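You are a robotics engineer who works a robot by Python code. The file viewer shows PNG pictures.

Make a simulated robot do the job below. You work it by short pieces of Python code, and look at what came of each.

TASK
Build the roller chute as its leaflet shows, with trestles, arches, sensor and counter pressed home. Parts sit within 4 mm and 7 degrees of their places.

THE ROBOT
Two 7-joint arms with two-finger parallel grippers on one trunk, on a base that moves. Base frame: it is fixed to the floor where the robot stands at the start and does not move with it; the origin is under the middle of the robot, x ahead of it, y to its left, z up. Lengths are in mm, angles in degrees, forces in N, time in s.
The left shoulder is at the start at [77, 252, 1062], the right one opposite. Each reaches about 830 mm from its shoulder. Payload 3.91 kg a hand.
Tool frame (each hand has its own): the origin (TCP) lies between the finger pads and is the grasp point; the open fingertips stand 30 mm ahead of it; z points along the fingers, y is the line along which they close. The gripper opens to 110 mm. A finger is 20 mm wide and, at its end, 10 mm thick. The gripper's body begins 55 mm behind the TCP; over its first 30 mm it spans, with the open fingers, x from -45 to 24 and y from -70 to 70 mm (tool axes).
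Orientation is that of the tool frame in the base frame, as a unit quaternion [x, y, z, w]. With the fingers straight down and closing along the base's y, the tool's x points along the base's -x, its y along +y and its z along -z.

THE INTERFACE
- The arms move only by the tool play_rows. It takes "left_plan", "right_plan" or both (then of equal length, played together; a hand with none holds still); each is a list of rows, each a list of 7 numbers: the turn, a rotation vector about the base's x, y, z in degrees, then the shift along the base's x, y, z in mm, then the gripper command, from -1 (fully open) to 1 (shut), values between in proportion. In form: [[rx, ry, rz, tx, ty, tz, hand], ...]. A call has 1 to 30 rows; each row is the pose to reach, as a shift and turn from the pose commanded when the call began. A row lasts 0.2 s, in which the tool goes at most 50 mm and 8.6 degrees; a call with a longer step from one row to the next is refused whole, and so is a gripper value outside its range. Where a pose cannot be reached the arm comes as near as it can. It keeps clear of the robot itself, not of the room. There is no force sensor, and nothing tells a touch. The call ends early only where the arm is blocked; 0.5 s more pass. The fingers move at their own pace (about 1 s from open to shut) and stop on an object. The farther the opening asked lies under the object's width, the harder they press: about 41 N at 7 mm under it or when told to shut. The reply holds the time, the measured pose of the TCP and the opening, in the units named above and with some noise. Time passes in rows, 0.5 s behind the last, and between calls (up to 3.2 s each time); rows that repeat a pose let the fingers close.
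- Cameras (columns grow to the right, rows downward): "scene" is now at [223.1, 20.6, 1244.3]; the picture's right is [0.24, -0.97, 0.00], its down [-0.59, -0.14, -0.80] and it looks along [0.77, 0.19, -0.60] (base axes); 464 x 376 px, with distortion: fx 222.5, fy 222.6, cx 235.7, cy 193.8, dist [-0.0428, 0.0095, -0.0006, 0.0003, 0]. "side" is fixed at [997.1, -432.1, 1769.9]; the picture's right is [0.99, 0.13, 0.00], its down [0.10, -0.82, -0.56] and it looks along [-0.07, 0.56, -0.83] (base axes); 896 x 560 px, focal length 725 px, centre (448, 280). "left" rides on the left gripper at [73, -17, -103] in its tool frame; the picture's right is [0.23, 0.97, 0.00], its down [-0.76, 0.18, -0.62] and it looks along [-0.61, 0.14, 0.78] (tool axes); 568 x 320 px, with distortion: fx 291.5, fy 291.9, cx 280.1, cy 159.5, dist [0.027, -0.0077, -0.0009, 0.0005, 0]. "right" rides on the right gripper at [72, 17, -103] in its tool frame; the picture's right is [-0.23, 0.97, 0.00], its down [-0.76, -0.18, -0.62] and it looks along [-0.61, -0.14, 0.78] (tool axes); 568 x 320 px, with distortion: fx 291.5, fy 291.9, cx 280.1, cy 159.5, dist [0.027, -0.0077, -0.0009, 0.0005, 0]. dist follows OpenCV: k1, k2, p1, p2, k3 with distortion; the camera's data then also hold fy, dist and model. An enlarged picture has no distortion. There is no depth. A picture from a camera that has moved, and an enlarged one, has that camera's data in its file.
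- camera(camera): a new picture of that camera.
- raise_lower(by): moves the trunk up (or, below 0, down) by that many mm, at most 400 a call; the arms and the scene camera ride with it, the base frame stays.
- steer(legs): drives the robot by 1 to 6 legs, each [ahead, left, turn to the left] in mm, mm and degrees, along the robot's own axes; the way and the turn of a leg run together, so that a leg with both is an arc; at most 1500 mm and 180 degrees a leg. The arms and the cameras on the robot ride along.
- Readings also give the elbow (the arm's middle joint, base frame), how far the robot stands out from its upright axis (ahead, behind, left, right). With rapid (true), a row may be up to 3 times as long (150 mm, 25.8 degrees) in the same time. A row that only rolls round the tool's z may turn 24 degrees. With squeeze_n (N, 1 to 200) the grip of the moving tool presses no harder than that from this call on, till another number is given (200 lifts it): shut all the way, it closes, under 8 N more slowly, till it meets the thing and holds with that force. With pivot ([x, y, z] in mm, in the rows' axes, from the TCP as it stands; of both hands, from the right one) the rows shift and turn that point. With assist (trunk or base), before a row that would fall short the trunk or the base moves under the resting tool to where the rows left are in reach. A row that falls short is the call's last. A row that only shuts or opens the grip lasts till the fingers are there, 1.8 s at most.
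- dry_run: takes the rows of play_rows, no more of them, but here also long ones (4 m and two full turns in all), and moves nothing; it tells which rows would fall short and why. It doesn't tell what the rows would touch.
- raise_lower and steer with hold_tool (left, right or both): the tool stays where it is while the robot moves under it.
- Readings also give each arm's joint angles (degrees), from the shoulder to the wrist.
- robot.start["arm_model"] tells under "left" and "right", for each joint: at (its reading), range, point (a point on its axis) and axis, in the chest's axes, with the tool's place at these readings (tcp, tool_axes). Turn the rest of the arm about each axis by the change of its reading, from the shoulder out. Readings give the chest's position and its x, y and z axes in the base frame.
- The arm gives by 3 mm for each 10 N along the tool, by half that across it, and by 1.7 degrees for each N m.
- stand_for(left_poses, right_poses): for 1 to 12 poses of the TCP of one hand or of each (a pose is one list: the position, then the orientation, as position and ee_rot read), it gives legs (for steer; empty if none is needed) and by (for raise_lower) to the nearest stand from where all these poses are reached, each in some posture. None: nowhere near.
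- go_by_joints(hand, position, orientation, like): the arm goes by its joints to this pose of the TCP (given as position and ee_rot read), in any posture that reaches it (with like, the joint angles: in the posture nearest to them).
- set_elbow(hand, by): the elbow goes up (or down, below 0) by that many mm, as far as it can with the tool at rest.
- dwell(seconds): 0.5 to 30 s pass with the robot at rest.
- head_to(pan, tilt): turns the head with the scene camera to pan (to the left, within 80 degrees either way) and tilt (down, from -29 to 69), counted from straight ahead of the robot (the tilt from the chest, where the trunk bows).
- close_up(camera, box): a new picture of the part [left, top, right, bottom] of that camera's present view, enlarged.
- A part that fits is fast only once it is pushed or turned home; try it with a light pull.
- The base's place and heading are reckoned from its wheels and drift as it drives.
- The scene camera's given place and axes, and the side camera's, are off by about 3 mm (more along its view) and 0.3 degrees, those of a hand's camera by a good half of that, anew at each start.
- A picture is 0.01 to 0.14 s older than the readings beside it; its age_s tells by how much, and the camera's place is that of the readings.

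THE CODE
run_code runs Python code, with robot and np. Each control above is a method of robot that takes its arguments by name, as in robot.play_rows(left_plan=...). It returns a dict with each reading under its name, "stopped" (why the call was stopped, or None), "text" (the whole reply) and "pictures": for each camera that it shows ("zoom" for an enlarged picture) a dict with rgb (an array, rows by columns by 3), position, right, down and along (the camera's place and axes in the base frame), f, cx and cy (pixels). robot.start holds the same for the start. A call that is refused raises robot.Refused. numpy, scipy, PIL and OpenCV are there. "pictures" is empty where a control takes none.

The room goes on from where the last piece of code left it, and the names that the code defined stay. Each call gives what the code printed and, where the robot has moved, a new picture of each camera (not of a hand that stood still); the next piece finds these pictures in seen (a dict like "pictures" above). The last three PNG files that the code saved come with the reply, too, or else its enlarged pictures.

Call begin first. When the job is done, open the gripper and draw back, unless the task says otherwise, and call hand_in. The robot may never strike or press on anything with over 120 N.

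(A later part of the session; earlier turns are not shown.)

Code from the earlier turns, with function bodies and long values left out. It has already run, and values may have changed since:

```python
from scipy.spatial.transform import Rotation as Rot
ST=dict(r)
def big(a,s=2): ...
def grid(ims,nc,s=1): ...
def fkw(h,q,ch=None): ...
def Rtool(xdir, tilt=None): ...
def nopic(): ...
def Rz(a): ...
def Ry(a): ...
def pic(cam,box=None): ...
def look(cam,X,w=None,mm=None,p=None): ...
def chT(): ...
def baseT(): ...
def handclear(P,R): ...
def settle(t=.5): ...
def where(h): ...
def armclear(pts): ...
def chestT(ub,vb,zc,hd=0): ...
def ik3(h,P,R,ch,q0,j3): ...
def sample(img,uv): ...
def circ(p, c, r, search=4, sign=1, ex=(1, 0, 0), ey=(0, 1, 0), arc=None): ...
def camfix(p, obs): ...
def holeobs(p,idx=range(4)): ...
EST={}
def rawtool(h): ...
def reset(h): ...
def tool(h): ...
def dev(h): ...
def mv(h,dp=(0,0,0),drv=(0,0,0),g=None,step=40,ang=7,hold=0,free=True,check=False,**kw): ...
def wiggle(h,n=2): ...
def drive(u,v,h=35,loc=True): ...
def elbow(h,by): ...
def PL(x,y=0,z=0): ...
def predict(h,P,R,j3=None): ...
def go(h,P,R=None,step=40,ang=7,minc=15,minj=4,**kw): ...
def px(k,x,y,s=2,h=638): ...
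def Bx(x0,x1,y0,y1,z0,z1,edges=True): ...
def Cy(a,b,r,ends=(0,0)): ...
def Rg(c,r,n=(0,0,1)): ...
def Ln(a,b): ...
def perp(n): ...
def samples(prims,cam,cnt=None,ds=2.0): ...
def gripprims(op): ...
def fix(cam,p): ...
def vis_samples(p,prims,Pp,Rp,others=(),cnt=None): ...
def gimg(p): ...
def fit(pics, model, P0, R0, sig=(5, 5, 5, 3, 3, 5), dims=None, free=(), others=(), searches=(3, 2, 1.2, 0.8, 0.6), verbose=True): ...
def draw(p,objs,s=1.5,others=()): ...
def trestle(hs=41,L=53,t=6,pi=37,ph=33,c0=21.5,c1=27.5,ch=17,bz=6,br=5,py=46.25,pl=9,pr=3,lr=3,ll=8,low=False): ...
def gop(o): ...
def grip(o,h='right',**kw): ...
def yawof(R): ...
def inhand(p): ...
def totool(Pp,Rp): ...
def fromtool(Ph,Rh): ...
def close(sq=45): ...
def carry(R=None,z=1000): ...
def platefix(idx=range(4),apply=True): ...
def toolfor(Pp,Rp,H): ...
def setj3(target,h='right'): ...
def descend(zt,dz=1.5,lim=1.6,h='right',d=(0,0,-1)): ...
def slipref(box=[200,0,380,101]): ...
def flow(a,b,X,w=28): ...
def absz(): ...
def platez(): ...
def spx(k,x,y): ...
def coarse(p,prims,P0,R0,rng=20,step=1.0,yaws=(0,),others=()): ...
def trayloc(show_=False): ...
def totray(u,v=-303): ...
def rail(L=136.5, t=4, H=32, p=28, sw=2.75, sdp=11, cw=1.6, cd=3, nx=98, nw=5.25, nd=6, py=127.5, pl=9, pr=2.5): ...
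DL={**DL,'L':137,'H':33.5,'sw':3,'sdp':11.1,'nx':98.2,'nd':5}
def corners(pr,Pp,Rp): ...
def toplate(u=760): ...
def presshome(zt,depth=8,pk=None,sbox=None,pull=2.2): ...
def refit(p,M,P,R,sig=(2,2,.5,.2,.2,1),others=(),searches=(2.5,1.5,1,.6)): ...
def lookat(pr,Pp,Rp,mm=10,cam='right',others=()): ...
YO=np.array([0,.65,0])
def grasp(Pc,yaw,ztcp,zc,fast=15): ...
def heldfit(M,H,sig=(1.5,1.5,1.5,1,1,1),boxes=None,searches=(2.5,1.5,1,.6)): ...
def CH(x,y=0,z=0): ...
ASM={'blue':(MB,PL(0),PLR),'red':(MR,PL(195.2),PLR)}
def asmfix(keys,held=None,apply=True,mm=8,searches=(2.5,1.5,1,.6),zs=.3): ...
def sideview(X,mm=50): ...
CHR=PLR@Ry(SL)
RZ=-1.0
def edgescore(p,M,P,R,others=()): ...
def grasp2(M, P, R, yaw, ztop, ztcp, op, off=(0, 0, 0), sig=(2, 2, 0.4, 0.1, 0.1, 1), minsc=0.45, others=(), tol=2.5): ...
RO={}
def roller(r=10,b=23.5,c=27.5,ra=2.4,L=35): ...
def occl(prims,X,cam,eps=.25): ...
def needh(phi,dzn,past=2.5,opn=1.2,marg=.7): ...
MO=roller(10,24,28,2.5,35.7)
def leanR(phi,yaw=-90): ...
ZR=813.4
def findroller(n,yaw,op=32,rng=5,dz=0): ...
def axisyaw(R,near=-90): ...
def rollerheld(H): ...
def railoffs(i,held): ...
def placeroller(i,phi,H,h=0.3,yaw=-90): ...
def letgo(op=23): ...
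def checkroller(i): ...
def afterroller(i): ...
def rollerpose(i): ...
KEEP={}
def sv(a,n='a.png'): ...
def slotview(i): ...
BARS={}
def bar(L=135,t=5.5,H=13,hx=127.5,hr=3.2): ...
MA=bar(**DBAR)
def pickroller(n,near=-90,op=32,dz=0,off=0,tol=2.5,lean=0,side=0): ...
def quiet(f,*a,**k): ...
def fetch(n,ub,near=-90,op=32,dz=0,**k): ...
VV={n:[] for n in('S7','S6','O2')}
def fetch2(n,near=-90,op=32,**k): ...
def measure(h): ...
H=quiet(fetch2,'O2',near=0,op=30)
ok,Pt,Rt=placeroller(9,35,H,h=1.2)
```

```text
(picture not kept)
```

```python
for ub in(150,200,250,300,400):
  o=[]
  for yw in(0,-180):
    for j3 in(-120,-135):
        ch=chestT(ub,-303,1257,35);q,e=ik3('right',np.array([453.6,207,840.]),Rtool(yw),ch,np.array([96,59,-122,106,80,-59,-4-yw*.9]),j3);o.append('%s c%.0f e%.0f'%(q[[0,1,6]].round().astype(int).tolist(),armclear(fkw('right',q,ch)[2]),e))
  print(ub,o)
print(handclear(np.array([453.6,207,840.]),Rtool(0)),handclear(np.array([453.6,207,895.]),Rtool(0)))
nopic()
```

```text
150 ['[86, 93, -36] c7 e0', '[102, 94, -37] c6 e0', '[86, 93, 144] c7 e0', '[102, 94, 143] c6 e0']
200 ['[87, 87, -27] c-4 e0', '[101, 86, -27] c-3 e0', '[87, 87, 153] c-4 e0', '[101, 86, 153] c-3 e0']
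250 ['[88, 80, -19] c-15 e0', '[101, 79, -18] c-11 e0', '[88, 80, 161] c-15 e0', '[101, 79, 162] c-11 e0']
300 ['[89, 73, -12] c-23 e0', '[101, 70, -10] c-14 e0', '[89, 73, 168] c-23 e0', '[101, 70, 170] c-14 e0']
400 ['[91, 57, -2] c-27 e0', '[101, 52, 0] c-10 e0', '[89, 58, 171] c-28 e11', '[100, 53, 171] c-10 e13']
29.018953846372437 19.297281915630183
at 1384 s; pictures: n.png
```

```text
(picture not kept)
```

```python
for vb in(-400,-450,-490):
  o=[]
  for ub in(100,180,260,340):
    ch=chestT(ub,vb,1257,35);q,e=ik3('right',np.array([453.6,207,840.]),Rtool(0),ch,np.array([96,59,-122,76,80,-59,-4]),-122);o.append('%d %s c%.0f e%.0f'%(ub,q[[0,1,3,6]].round().astype(int).tolist(),armclear(fkw('right',q,ch)[2]),e))
  print(vb,o)
nopic()
```

```text
-400 ['100 [89, 85, 81, -62] c33 e0', '180 [91, 79, 86, -48] c17 e0', '260 [92, 70, 88, -36] c4 e0', '340 [93, 59, 86, -28] c-5 e0']
-450 ['100 [88, 77, 66, -72] c44 e0', '180 [90, 71, 72, -58] c28 e0', '260 [91, 64, 73, -47] c16 e0', '340 [92, 54, 71, -40] c7 e0']
-490 ['100 [85, 68, 50, -82] c54 e0', '180 [88, 64, 57, -68] c39 e0', '260 [89, 57, 59, -58] c27 e0', '340 [90, 48, 57, -51] c19 e0']
at 1384 s; pictures: n.png
```

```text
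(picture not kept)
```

```python
go('right',[420,300,1000],Rtool(-45));carry(Rtool(-90))
drive(200,-303,35,loc=False);quiet(totray,120,-470);print(baseT())
go('right',[300,230,990],Rtool(-30));go('right',[430,215,960],Rtool(0));setj3(-128);where('right')
H=quiet(fetch2,'O2',near=0,op=30);where('right')
go('right',[400,200,990],Rtool(0));go('right',[baseT()[0]+15,170,1000],Rtool(-90));where('right')
drive(200,-310,35,loc=False)
carry(Rtool(-90));toplate(810)
ok,Pt,Rt=placeroller(9,35,H,h=1.2);print(ok,absz()-Pt[2]);where('right')
sv(slotview(9))
```

```text
coarse 0.98 (next 0.96) [-14.   5.] 0


Traceback (most recent call last):
  File "code92", line 21, in quiet
    with contextlib.redirect_stdout(b): return f(*a,**k)
                                               ~^^^^^^^^
  File "code58", line 3, in totray
    b=baseT();drive(u,v,35,loc=False);trayloc()
                                      ~~~~~~~^^
  File "code57", line 24, in trayloc
    P,R,_=fit([p],TRAYM,P,R,sig=(3,3,.05,.02,.02,1),searches=(2,1.2,.8))
          ~~~^^^^^^^^^^^^^^^^^^^^^^^^^^^^^^^^^^^^^^^^^^^^^^^^^^^^^^^^^^^
  File "code47", line 90, in fit
    r=np.concatenate([(((proj(p,samples(pr,Rp.T@(p['position']-Pp),cn)[0][v]@Rp.T+Pp)-e)*n).sum(1)/k)[w>.3] for p,v,cn,e,n,k,w in data])
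ValueError: need at least one array to concatenate
at 1397 s; pictures: scene, right, left, side, n.png
```

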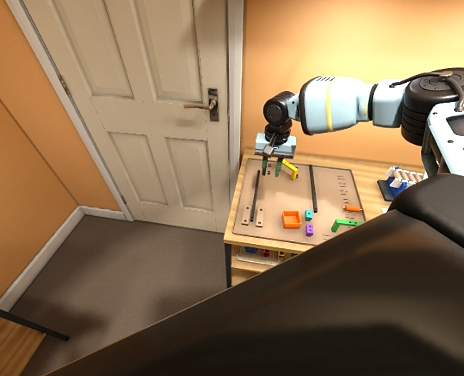

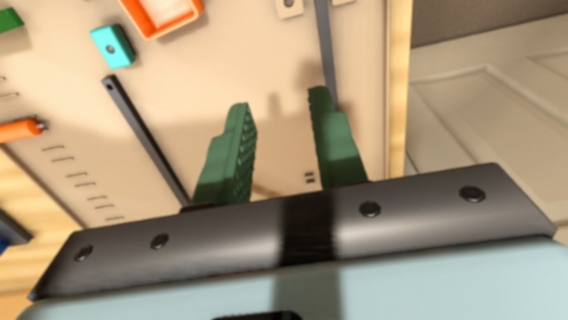

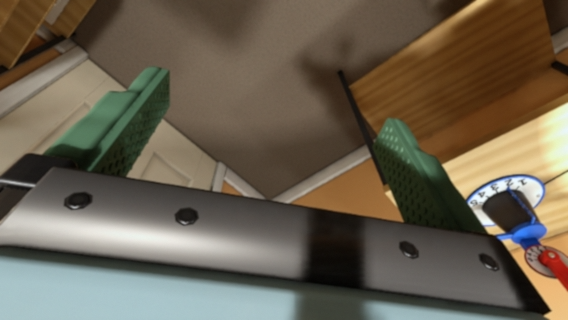

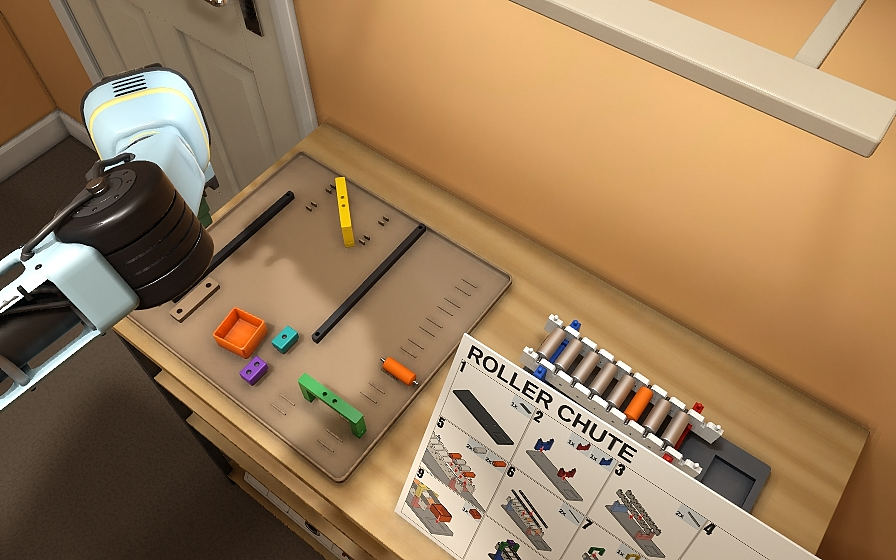

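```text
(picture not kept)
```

```python
grip(100);go('right',[200,245,1050],Rtool(-90));trayloc()
go('right',[300,230,990],Rtool(-30));go('right',[430,215,960],Rtool(0));setj3(-128);where('right')
H=quiet(fetch2,'O2',near=0,op=30);where('right')
sv(grid([KEEP['g.png']],1))
```

```text
large innovation [ 0.77  0.21 16.09]
coarse 0.39 (next 0.23) [7. 0.] 0
fit dx [-0.42  0.18 -0.01 -0.    0.   -0.12] n 193 of 280 med 0.19 sd [0.28 0.29 0.05 0.02 0.02 0.05] {}
trayloc [6.58 0.18] 0.12 base [ 109.02 -474.2    35.31]
large innovation [ 0.73  0.65 -7.69]
right [429.12 215.15 958.7 ] ypr [0.01, -0.45, 0.51] open 100.6 q [107, 77, -126, 70, 101, -67, -65] elb [ 520.  -59. 1264.] clr 102


Traceback (most recent call last):
  File "code92", line 21, in quiet
    with contextlib.redirect_stdout(b): return f(*a,**k)
                                               ~^^^^^^^^
  File "code98", line 4, in fetch2
    p=findroller(n,axisyaw(RO[n][1],near),op);H=pickroller(n,near,op,0,**k);return rollerheld(H)
  File "code86", line 5, in findroller
    Rt=Rtool(yaw);go('right',np.r_[P[:2],max(tool('right')[0][2],900)],Rt);go('right',np.r_[P[:2],895]+Rt@[8,0,0],Rt);wiggle('right',1)
                                                                           ~~^^^^^^^^^^^^^^^^^^^^^^^^^^^^^^^^^^^^^^^^
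  File "code46", line 14, in go
    if cm<minc or jm<minj or em>1: raise RuntimeError('refused: clearance %.0f joint margin %.0f err %.1f q %s'%(cm,jm,em,q.round()))
                                   ^^^^^^^^^^^^^^^^^^^^^^^^^^^^^^^^^^^^^^^^^^^^^^^^^^^^^^^^^^^^^^^^^^^^^^^^^^^^^^^^^^^^^^^^^^^^^^^^^^
RuntimeError: refused: clearance 14 joint margin 22 err 0.0 q [  94.   75. -125.   62.  109.  -58.  -73.]
at 1421 s; pictures: scene, right, side, n.png
```

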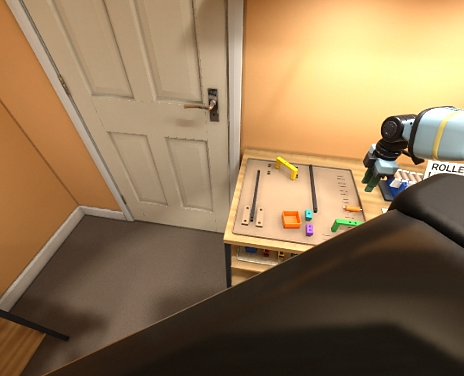

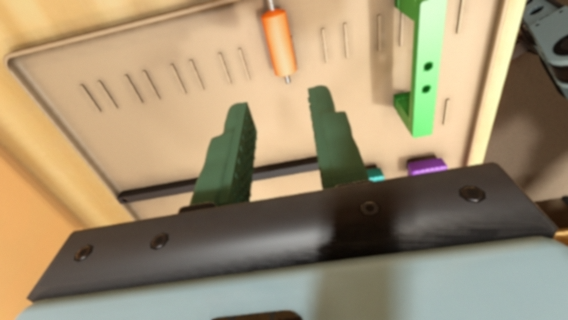

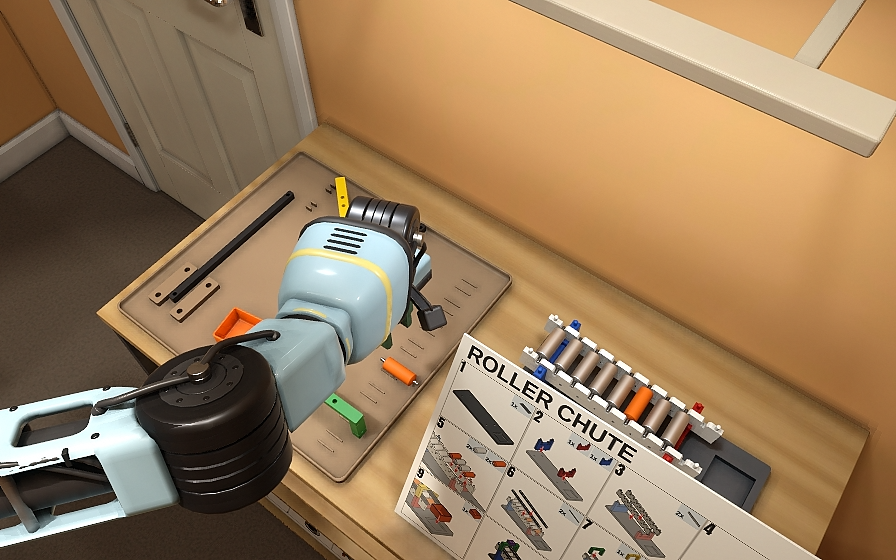

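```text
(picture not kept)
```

```python
def findroller(n,yaw,op=32,rng=5,dz=0):
    P,R=RO[n];P=np.r_[P[:2],ZR+dz];grip(op)
    Rt=Rtool(yaw);go('right',np.r_[P[:2],max(tool('right')[0][2],900)],Rt);go('right',np.r_[P[:2],890],Rt);wiggle('right',1)
    p=lookat(MO,P,R,20);P,R=coarse(p,MO,P,R,rng,.7,(-6,-3,0,3,6));P,R=refit(p,MO,P,R,sig=(2,2,.3,.01,.3,2),searches=(2,1.2,.8))
    RO[n]=(P,R);return p
H=quiet(fetch2,'O2',near=0,op=30);where('right')
go('right',[400,200,990],Rtool(0));go('right',[baseT()[0]+15,170,1000],Rtool(-90));where('right')
drive(200,-310,35,loc=False)
carry(Rtool(-90));toplate(810)
ok,Pt,Rt=placeroller(9,35,H,h=1.2);print(ok,absz()-Pt[2]);where('right')
sv(slotview(9))
```

```text
hover check shift [-0.57 -0.28 -0.17] score 0.95
closed: opening 18.9 dev [ 1.18  0.28 -0.31] [ 0.03 -0.08 -0.04]
closed: opening 18.3 dev [ 1.18  0.27 -0.32] [ 0.01 -0.08 -0.04]
held [-0.48  0.95 27.82] [[1.0, -0.0028, 0.002], [-0.0028, -1.0, -0.0], [0.002, -0.0, -1.0]]
right [453.31 208.27 920.83] ypr [-0.47, 0.04, 0.03] open 18.3 q [96, 77, -120, 66, 103, -62, -69] elb [ 522.  -61. 1246.] clr 71
right [ 124.09  169.47 1000.94] ypr [-89.7, 0.14, -0.89] open 18.3 q [104, 49, -116, 78, 100, -71, 62] elb [ 370.    4. 1283.] clr 198
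large innovation [-0.82  0.57  7.96]
loc 137 [8.84, -0.96, -0.04, -0.0, 0.0, 0.73] px 0.07 base [ 814.52 -303.06   35.13]
large innovation [ 1.05 -0.45  6.9 ]
large innovation [-1.74  1.93  1.61]
right [862.94 334.5  909.31] ypr [-90.02, 0.04, -35.1] open 18.3 q [93, 62, -122, 79, 137, -34, 20] elb [1150.  149. 1236.] clr 43
rail offs [[0.72, 1.02, -0.02], [-0.29, 1.44, 0.02]]
10.9:(0.6 -0.1 0.1|0.0 0.1) 8.9:(0.4 -1.0 -0.9|0.1 0.1) 6.9:(-0.3 -0.3 0.6|-0.1 0.1) 4.9:(-0.8 -0.2 0.4|0.0 0.2) 2.9:(-0.2 0.7 -0.3|-0.0 0.2) 0.9:(-0.2 -0.3 0.7|-0.0 -0.1) 0.0:(-1.0 -0.2 0.8|0.1 0.0)
True 2.01567557900421
right [862.56 335.2  885.07] ypr [-90.1, -0.01, -35.03] open 18.3 q [86, 61, -117, 76, 136, -34, 18] elb [1144.  149. 1217.] clr 35
at 1497 s; pictures: scene, right, left, side, a.png
```

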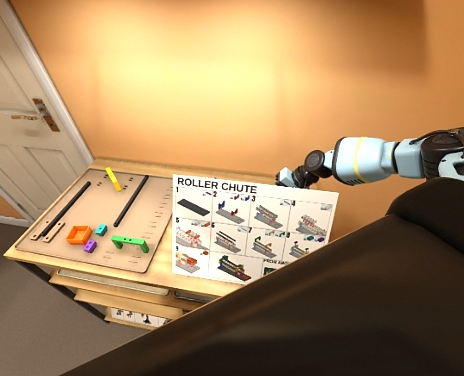

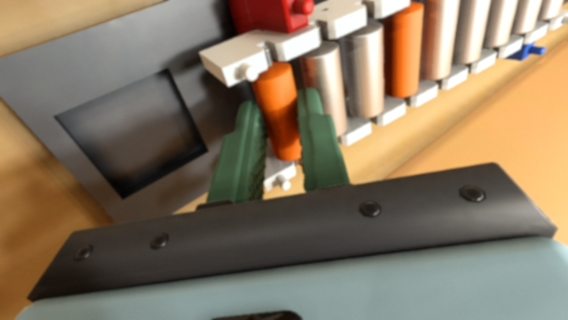

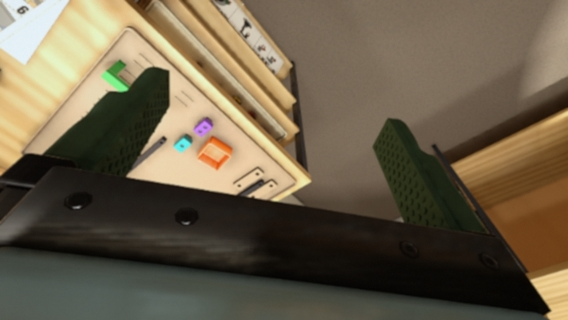

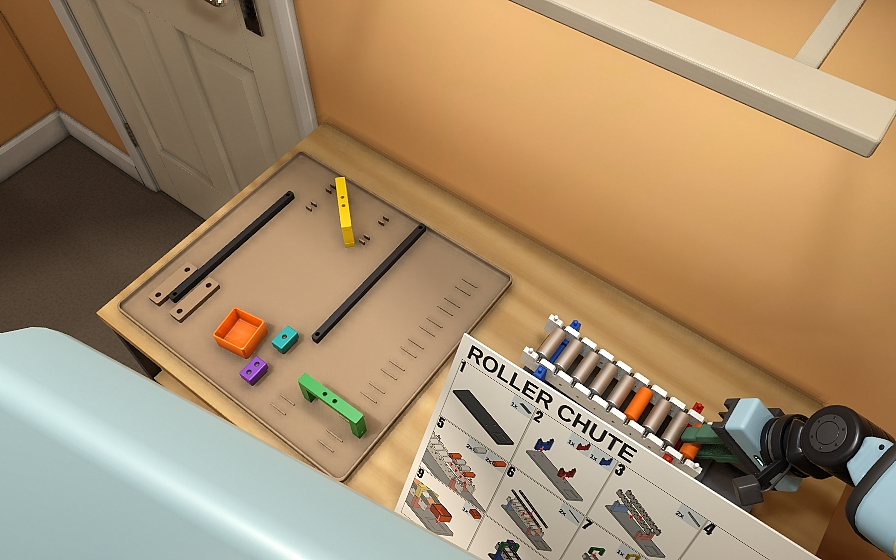

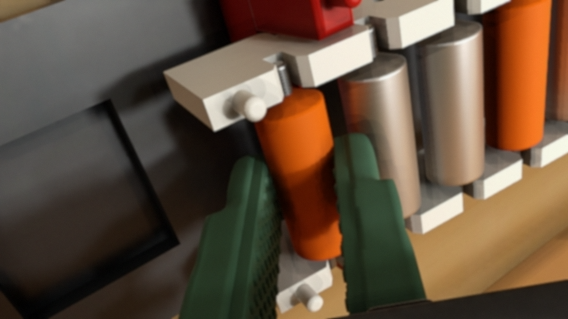

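```python
quiet(afterroller,9);grip(110)
go('right',[745,325,985],Rtool(-90));wiggle('right',1)
pa=look('right',[CH(x,y,zz) for x in(-137,137) for y in(-36,36) for zz in(0,40)],mm=5)
def peg(s,t): return CH(.6+s*127.5,t*32.3,RZ+33.5)
PE=[]
for P,yw,s_ in[((875,335,935),0,1),((640,335,965),0,-1)]:
    go('right',[P[0],P[1],985],Rtool(yw));go('right',P,Rtool(yw));wiggle('right',1)
    PE+=[look('right',peg(s_,t)+[0,0,4],w=95) for t in(1,-1)]
sv(big(pa['rgb'],2),'a.png');sv(grid([draw(q,[ASM['railF'],ASM['railN']],1) for q in PE],2),'d.png')
```

```text
roller 9 off [-0.41  0.65  1.09] score 0.99
at 1531 s; pictures: scene, right, side, a.png, d.png
```

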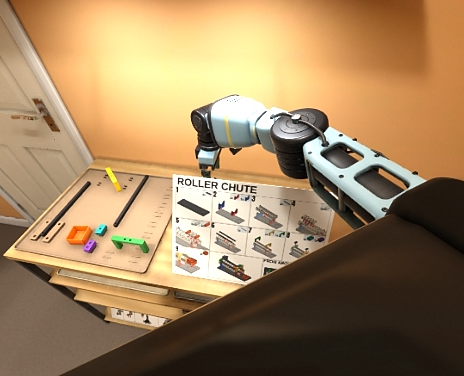

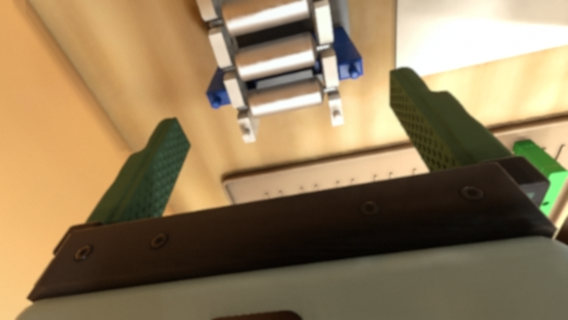

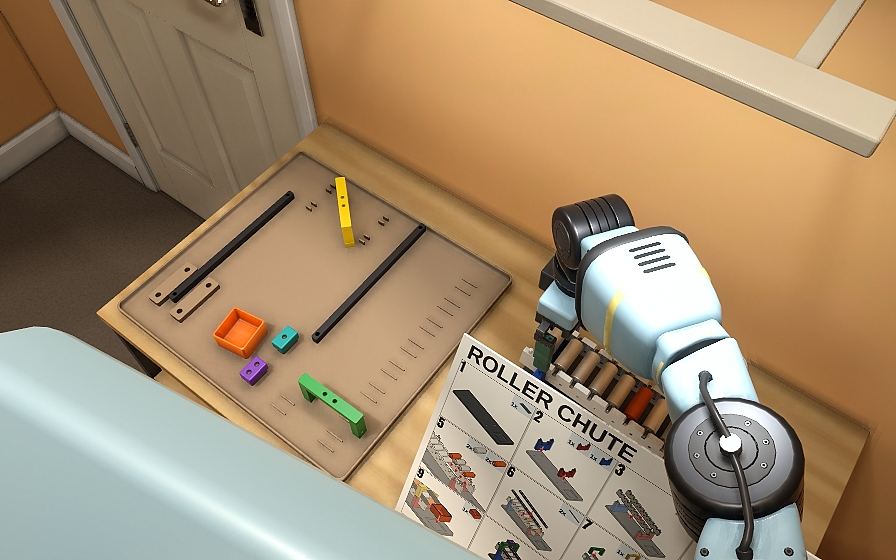

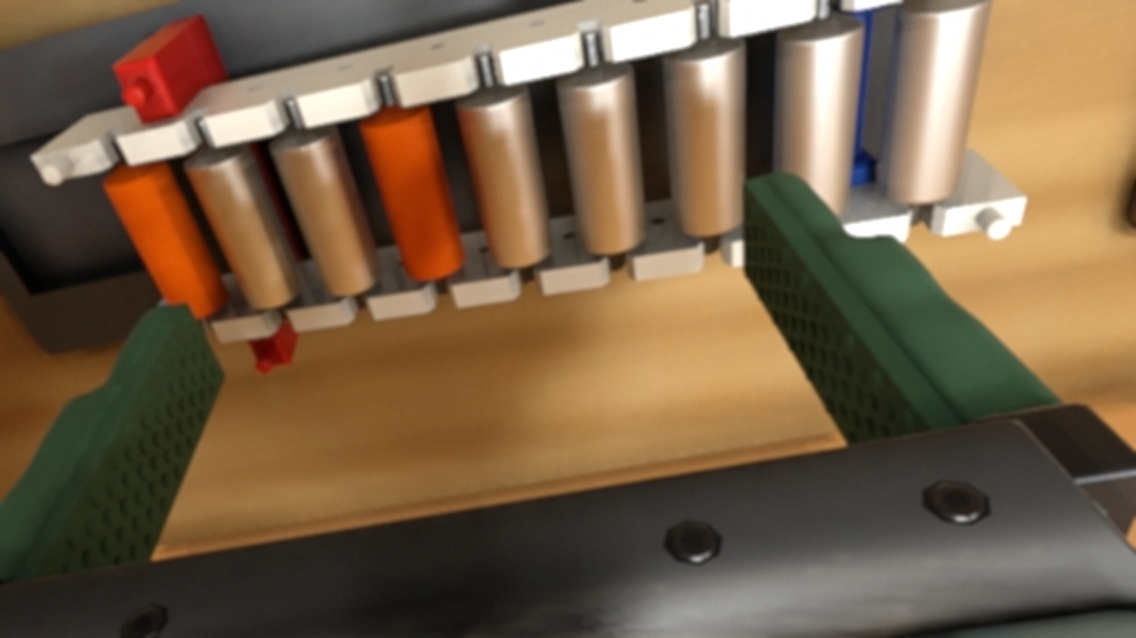

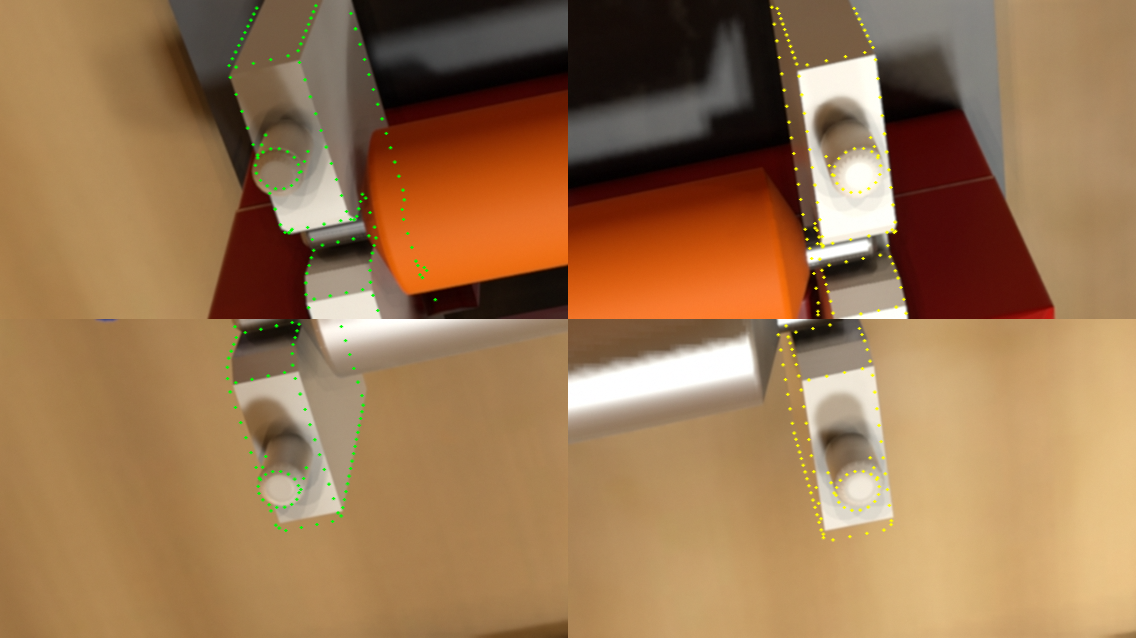

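```python
DL['L']=136.6;ML=rail(**DL)
for k in('railF','railN'): ASM[k]=(ML,)+ASM[k][1:]
go('right',[700,335,1000],Rtool(0));carry(Rtool(-90));quiet(totray,270)
ZBT=815.5
def barholes(A_,B_,yaw):
    Rt=Rtool(yaw);out=[];ims_=[]
    for X in(A_,B_):
        X=np.r_[X[:2],ZBT];go('right',np.r_[X[:2],ZBT+55]-Rt@[32,8,0]+[0,0,30],Rt);go('right',np.r_[X[:2],ZBT+55]-Rt@[32,8,0],Rt);wiggle('right',2)
        q=look('right',X,w=110);c,rr,e=circ(q,X,3.2,search=4);print('hole',c,'r %.2f e %.2f'%(rr,e));out.append(c);ims_.append(q)
    P=np.r_[(out[0]+out[1])[:2]/2,ZBT-12];d=out[1]-out[0];R=Rz(np.degrees(np.arctan2(d[1],d[0])));print('bar',P,'yaw %.2f len %.2f'%(yawof(R),np.linalg.norm(d)))
    return P,R,grid([draw(q,[(MA,P,R)],1) for q in ims_],2)
grip(70)
PBb,RBb,im=barholes(*BARS['B'],-90);sv(im);where('right')
```

```text
large innovation [-0.23  0.07  8.24]
hole [314.95 180.69 815.5 ] r 3.54 e 0.15
Traceback (most recent call last):
  File "code107", line 14, in <module>
    PBb,RBb,im=barholes(*BARS['B'],-90);sv(im);where('right')
               ~~~~~~~~^^^^^^^^^^^^^^^^
  File "code107", line 9, in barholes
    X=np.r_[X[:2],ZBT];go('right',np.r_[X[:2],ZBT+55]-Rt@[32,8,0]+[0,0,30],Rt);go('right',np.r_[X[:2],ZBT+55]-Rt@[32,8,0],Rt);wiggle('right',2)
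                       ~~^^^^^^^^^^^^^^^^^^^^^^^^^^^^^^^^^^^^^^^^^^^^^^^^^^^^^
  File "code46", line 14, in go
    if cm<minc or jm<minj or em>1: raise RuntimeError('refused: clearance %.0f joint margin %.0f err %.1f q %s'%(cm,jm,em,q.round()))
                                   ^^^^^^^^^^^^^^^^^^^^^^^^^^^^^^^^^^^^^^^^^^^^^^^^^^^^^^^^^^^^^^^^^^^^^^^^^^^^^^^^^^^^^^^^^^^^^^^^^^
RuntimeError: refused: clearance 94 joint margin 9 err 15.2 q [  83.   26. -123.   11.  127.  -68.   18.]
at 1562 s; pictures: scene, right, left, side, 3804_zoom.png, 3835_zoom.png
```

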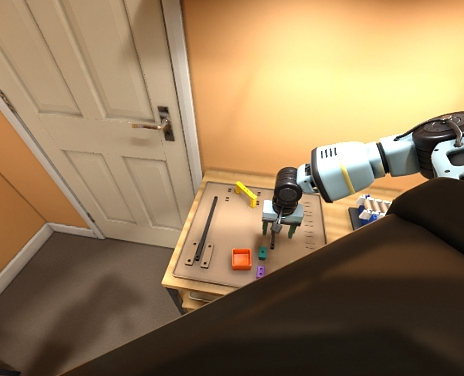

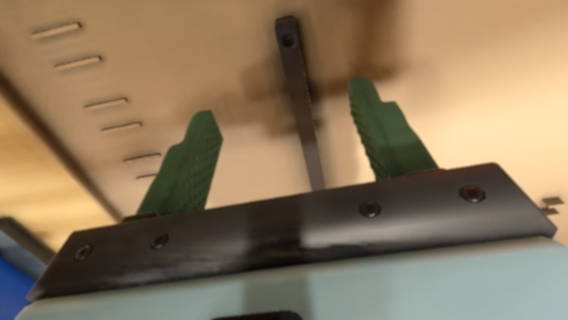

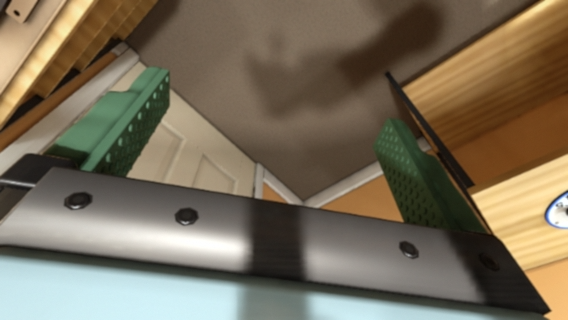

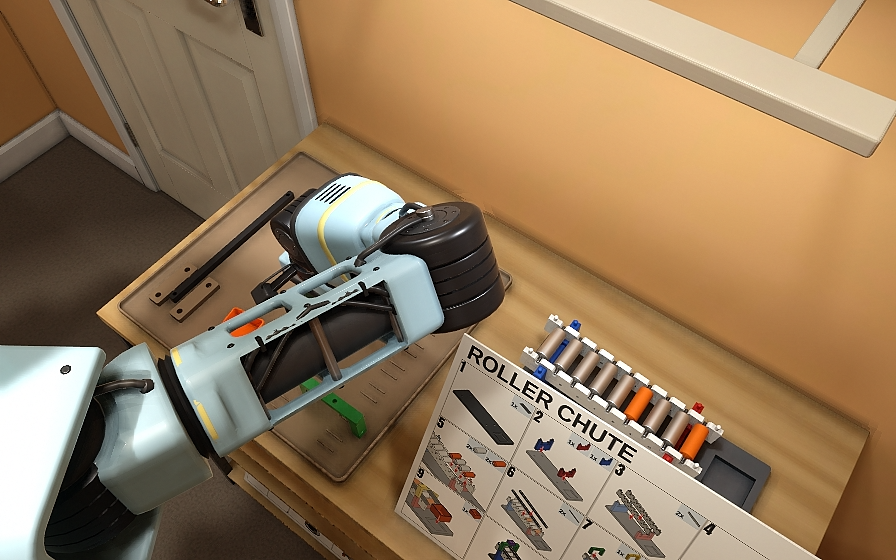

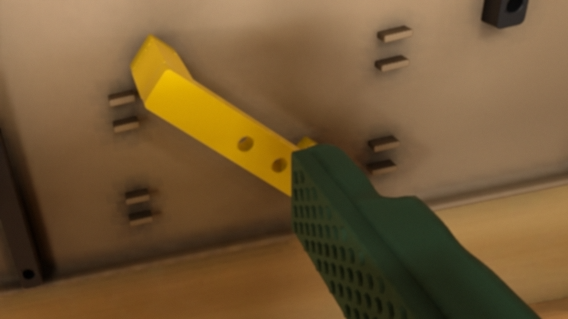

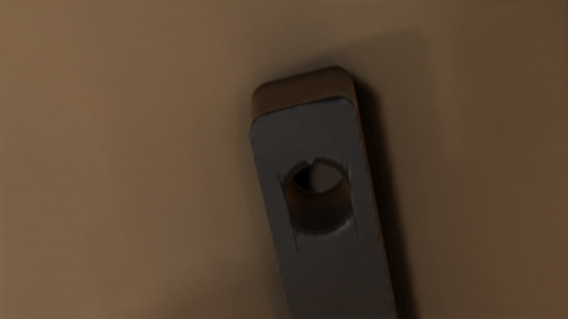

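```python
def bar(L=136.5,t=5.5,H=12,hx=127.5,hr=3.5): return [Bx(-L,L,-t,t,0,H)]+[Rg((s*hx,0,H),hr) for s in(1,-1)]+[Ln((s*(L-40),y,zz),(s*(L-2),y,zz)) for s in(1,-1) for y in(t,-t) for zz in(0,H)]
MA=bar()
def barfit(A_,B_,yaw,free=()):
    Rt=Rtool(yaw);ims_=[]
    for X in(A_,B_):
        X=np.r_[X[:2],ZBT];P=np.r_[X[:2],ZBT+55]-Rt@[32,8,0];P[1]=min(P[1],415)
        go('right',P+[0,0,25],Rt);go('right',P,Rt);wiggle('right',2);ims_.append(look('right',X,w=130))
    P=np.r_[(A_+B_)[:2]/2,803.5];d=B_-A_;R=Rz(np.degrees(np.arctan2(d[1],d[0])))
    P,R=coarse(ims_[0],MA,P,R,6,.7)
    P,R,D=fit(ims_,bar,P,R,sig=(2,2,.3,.05,.02,1),dims=dict(L=136.5,t=5.5,H=12,hx=127.5,hr=3.5),free=list(free),searches=(3,2,1.2,.8,.6));print('bar',P,'yaw %.2f'%yawof(R))
    return P,R,grid([draw(q,[(bar(**D),P,R)],1) for q in ims_],2)
PBb,RBb,im=barfit(*BARS['B'],-90,free=['L','hx','hr','t']);sv(im);where('right')
```

```text
coarse 0.66 (next 0.45) [-2.5  3.8] 0
fit dx [-0.83 -0.3  -0.01 -0.01  0.   -0.05] n 175 of 181 med 0.09 sd [0.16 0.04 0.3  0.05 0.02 0.02] {'L': 135.71, 'hx': 126.7, 'hr': 3.42, 't': 5.6}
bar [315.26 307.25 803.49] yaw 90.01
right [325.54 414.94 871.36] ypr [-89.9, 0.12, -0.18] open 70.3 q [83, 37, -109, 38, 106, -64, 34] elb [ 462.  166. 1185.] clr 102
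at 1580 s; pictures: scene, right, side, a.png
```

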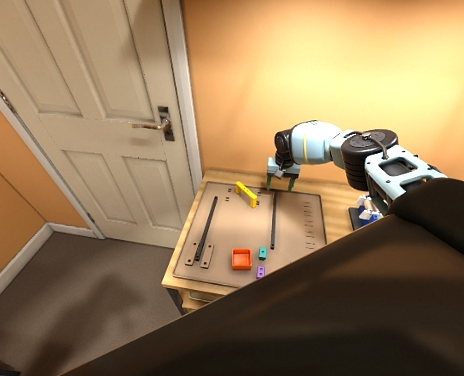

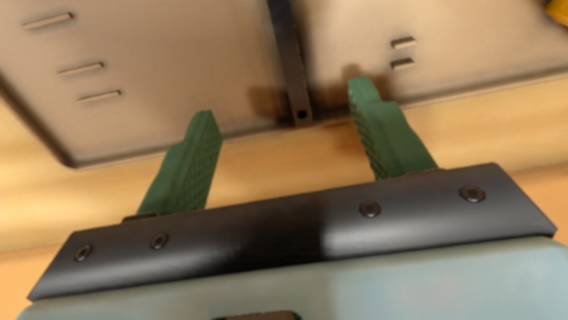

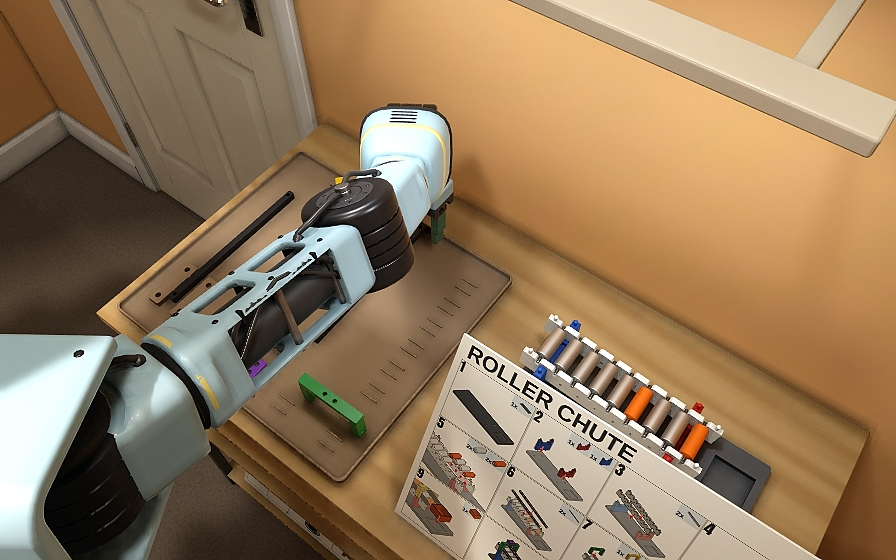

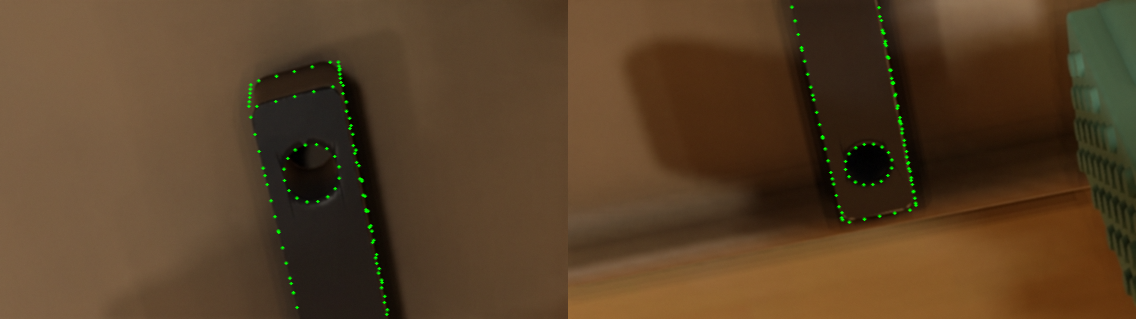

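```python
MA=bar(136,5.55,12,127,3.45)
def barmid(): return [Bx(-136,136,-5.55,5.55,0,12,False)]+[Ln((x,y,zz),(x+40,y,zz)) for x in(-60,-20,20) for y in(5.55,-5.55) for zz in(0,12)]
MAm=barmid()
def pickbar(P,R,op=28):
    yw=yawof(R)-180;Rt=Rtool(yw);grip(op)
    go('right',np.r_[P[:2],885]-Rt@YO,Rt,step=25);go('right',np.r_[P[:2],856]-Rt@YO,Rt,step=15);wiggle('right',2)
    p=lookat(MAm,P,R,6);Pn,Rn,_=fit([p],MAm,P,R,sig=(.01,2,.2,.05,.02,.3),searches=(2,1.2,.8));print('hover check shift',Pn-P,'score %.2f'%edgescore(p,MAm,Pn,Rn))
    if np.linalg.norm(Pn-P)>2 or edgescore(p,MAm,Pn,Rn)<.5: raise RuntimeError('part not where expected')
    go('right',np.r_[Pn[:2],848]-Rt@YO,Rt,step=10)
    if not descend(837.5,2.2,lim=1.8): raise RuntimeError('contact')
    close(20);close(200);H=totool(Pn,R);print('held',H[0])
    mv('right',[0,0,8],step=3);mv('right',[0,0,70],step=20)
    ph=[inhand(pic('right',[200,0,380,101])),inhand(pic('right',[200,85,380,186]))]
    H2=fit(ph,MAm,*H,sig=(.01,1,.5,.3,.1,.5),searches=(2,1.2,.8))[:2];print('held',H2[0],H2[1].round(4).tolist());sv(grid([draw(q,[(MAm,*H2)],1) for q in ph],2))
    return H2
PBb[1]+=.15
HBb=pickbar(PBb,RBb)
```

```text
fit dx [-0.   -0.03 -0.04 -0.   -0.   -0.02] n 143 of 161 med 0.10 sd [0.01 0.04 0.2  0.05 0.02 0.07] {}
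hover check shift [ 0.03  0.   -0.04] score 0.95
8.3:(-0.9 0.4 0.4|0.2 0.1) 6.1:(-0.2 0.2 -0.6|0.2 0.1) 3.9:(-0.3 -0.1 -0.8|0.2 0.0) 1.7:(-0.3 -0.1 -1.7|0.3 0.0) 0.0:(0.1 -0.1 -0.6|0.3 0.0)
closed: opening 10.2 dev [ 0.07 -0.09 -0.59] [ 0.26  0.03 -0.03]
closed: opening 9.5 dev [ 0.18 -0.14 -0.6 ] [ 0.25  0.02 -0.02]
held [-0.09  0.47 34.05]
fit dx [-0.    0.24 -0.22 -0.   -0.    0.08] n 80 of 82 med 0.04 sd [0.01 0.09 0.45 0.25 0.1  0.11] {}
held [-0.09  0.71 34.27] [[-1.0, 0.0007, -0.0009], [0.0007, 1.0, 0.0004], [0.0009, 0.0004, -1.0]]
at 1603 s; pictures: scene, right, side, a.png
```

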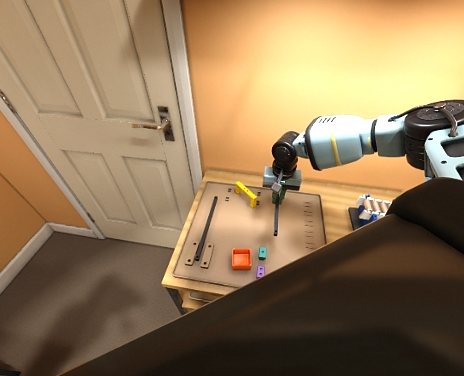

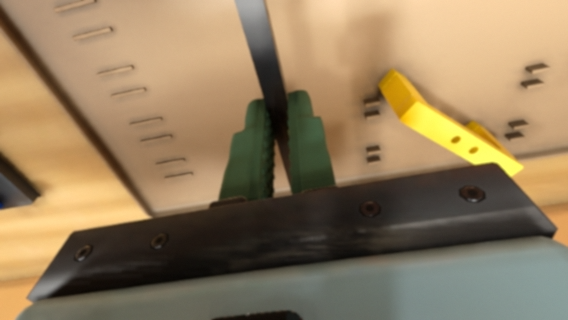

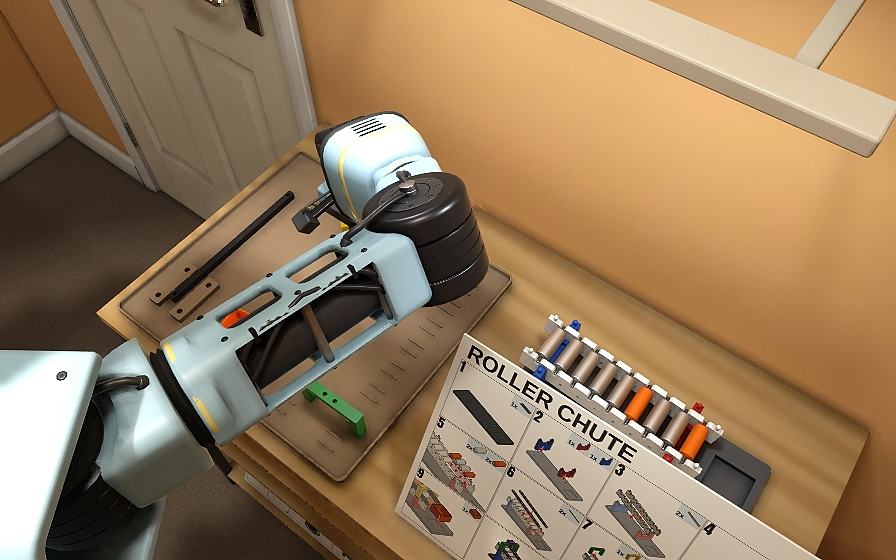

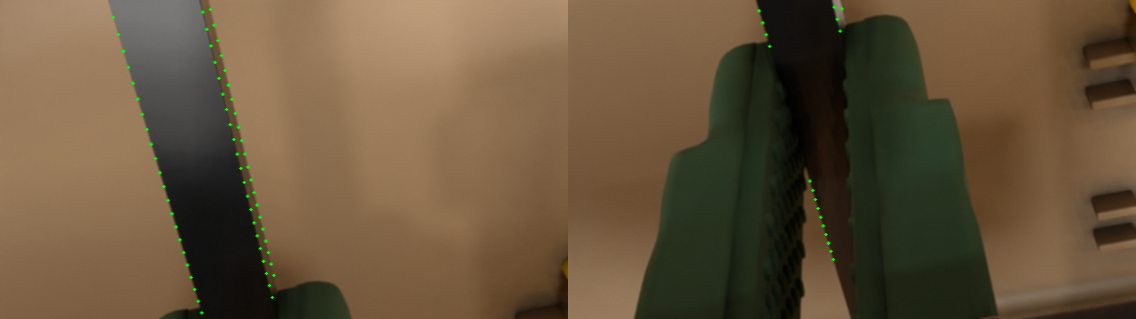

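```python
HBb=(np.array([-.1,.72,33.6]),Ry(.2)@Rtool(0).T@Rz(180))
def railends(k,H):
    M,P,R=ASM[k];t=1 if k=='railF' else -1;Rt=CHR@Rz(180)@H[1].T;out=[];o=[]
    for s_ in(1,-1):
        X=peg(s_,t);Pt=X-Rt@[30,19,62];go('right',np.r_[Pt[:2],max(Pt[2]+25,tool('right')[0][2])],Rt);go('right',Pt,Rt,step=20);wiggle('right',2)
        oth=[v for kk,v in ASM.items() if kk!=k]+[(MA,*fromtool(*H))]
        q=look('right',X+CHR@[-s_*5,0,2],w=120)
        Pq,Rq,_=fit([q],M,P,R,sig=(2,2,.15,.02,.02,.02),others=oth,searches=(2,1.2,.8,.6));out.append(CHR.T@(Pq-P)+CHR.T@(P-CH(0,t*32.3,RZ)));o.append(draw(q,[(M,Pq,Rq)],1,oth))
    print('ends',np.round(out,2).tolist());sv(grid(o,2),'e.png');return np.array(out)
def barhover(k,H,E,h=13):
    t=1 if k=='railF' else -1;d=E.mean(0);yw=np.degrees((E[0,1]-E[1,1])/255)
    Pt,Rt=toolfor(CH(d[0],t*32.3+d[1],RZ+33.5),CHR@Rz(yw+180),H);n=CHR[:,2]
    go('right',Pt+n*35,Rt);setj3(-127);go('right',Pt+n*(h+6),Rt,step=10);wiggle('right',2);go('right',Pt+n*h,Rt,step=4);where('right');return Pt,Rt
def endviews(t):
    return grid([sideview(peg(s_,t)+[0,0,8])['rgb'][160:400,288:608] for s_ in(-1,1)],2,2)
carry(Rtool(-90));go('right',tool('right')[0],Rtool(0));toplate(690)
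E=railends('railF',HBb);Pt,Rt=barhover('railF',HBb,E)
sv(endviews(1))
```

```text
loc 35 [5.0, 0.58, 0.03, 0.0, 0.0, 0.44] px 0.07 base [ 688.58 -300.36   35.66]
large innovation [-1.16  1.16  6.87]
fit dx [-1.39  0.45  0.03  0.   -0.   -0.  ] n 100 of 102 med 0.15 sd [0.11 0.07 0.15 0.02 0.02 0.02] {}
fit dx [ 0.38 -0.43  0.01  0.    0.   -0.  ] n 57 of 68 med 0.06 sd [0.14 0.08 0.15 0.02 0.02 0.02] {}
ends [[-0.59, 0.45, 0.03], [1.18, -0.43, 0.01]]
right [739.81 367.93 928.04] ypr [0.04, 6.33, 0.01] open 9.5 q [99, 51, -123, 71, 108, -57, -40] elb [ 958.  177. 1256.] clr 89
at 1663 s; pictures: scene, right, left, side, e.png, a.png
```

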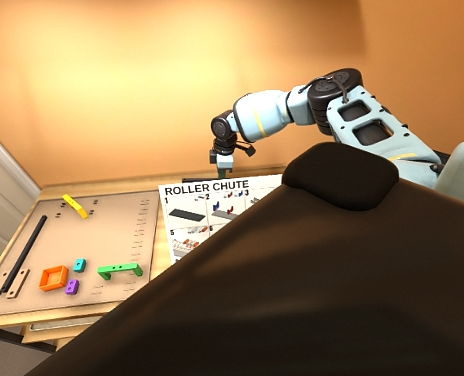

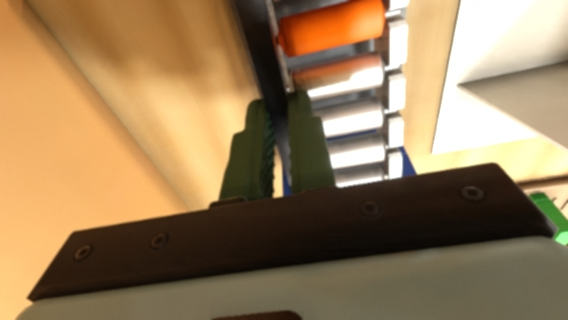

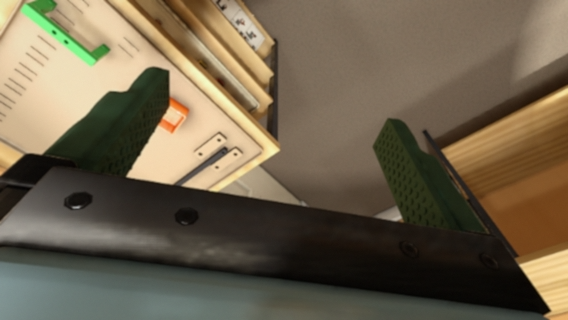

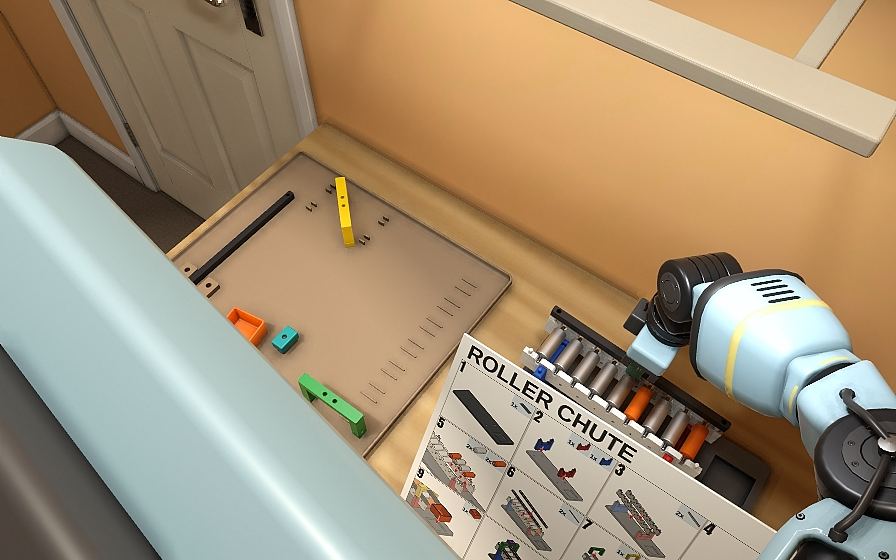

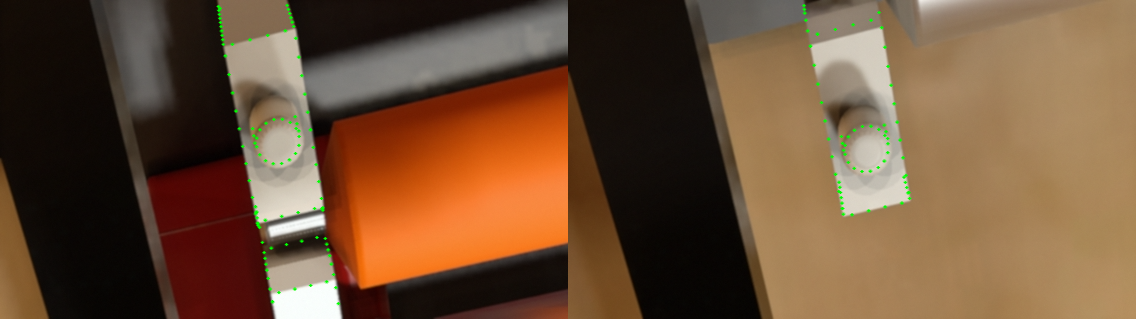

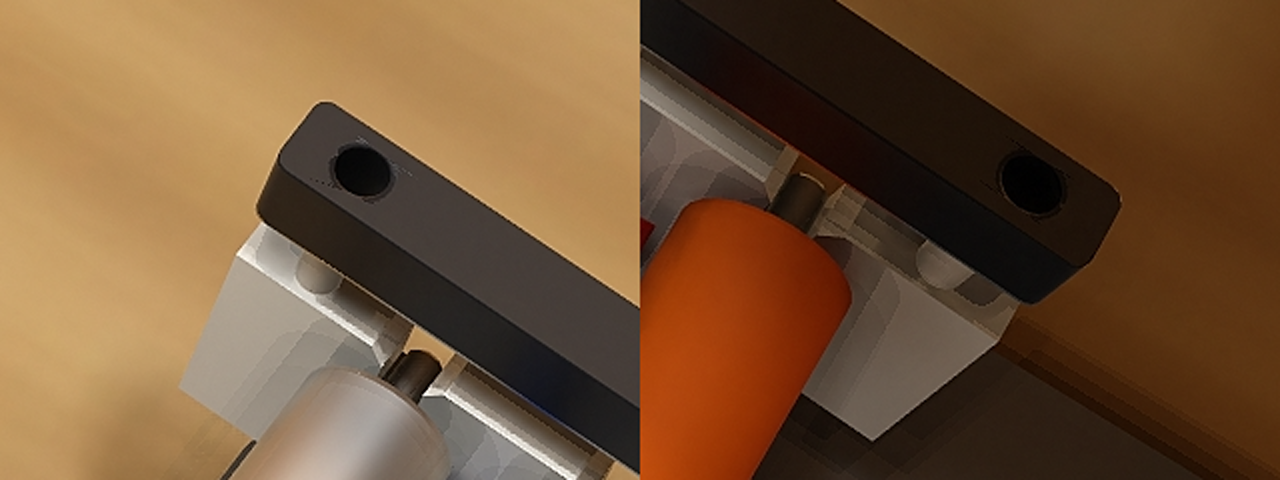

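```python
n=CHR[:,2]
ok=descend((Pt+n*4)[2],1.5,lim=1.7,d=-n);print(ok)
sv(endviews(1))
```

```text
7.5:(0.1 0.8 -0.3|-0.0 0.1) 6.1:(0.2 1.2 0.3|0.0 0.1) 4.6:(1.1 0.9 0.7|-0.0 0.1) 3.1:(0.1 0.5 -0.5|-0.0 0.2) 1.6:(-0.5 1.4 -0.8|-0.1 0.2) 0.1:(0.0 0.5 -0.4|-0.0 0.2) 0.0:(-0.1 0.5 -0.3|-0.0 0.2)
True
at 1670 s; pictures: scene, right, side, a.png
```

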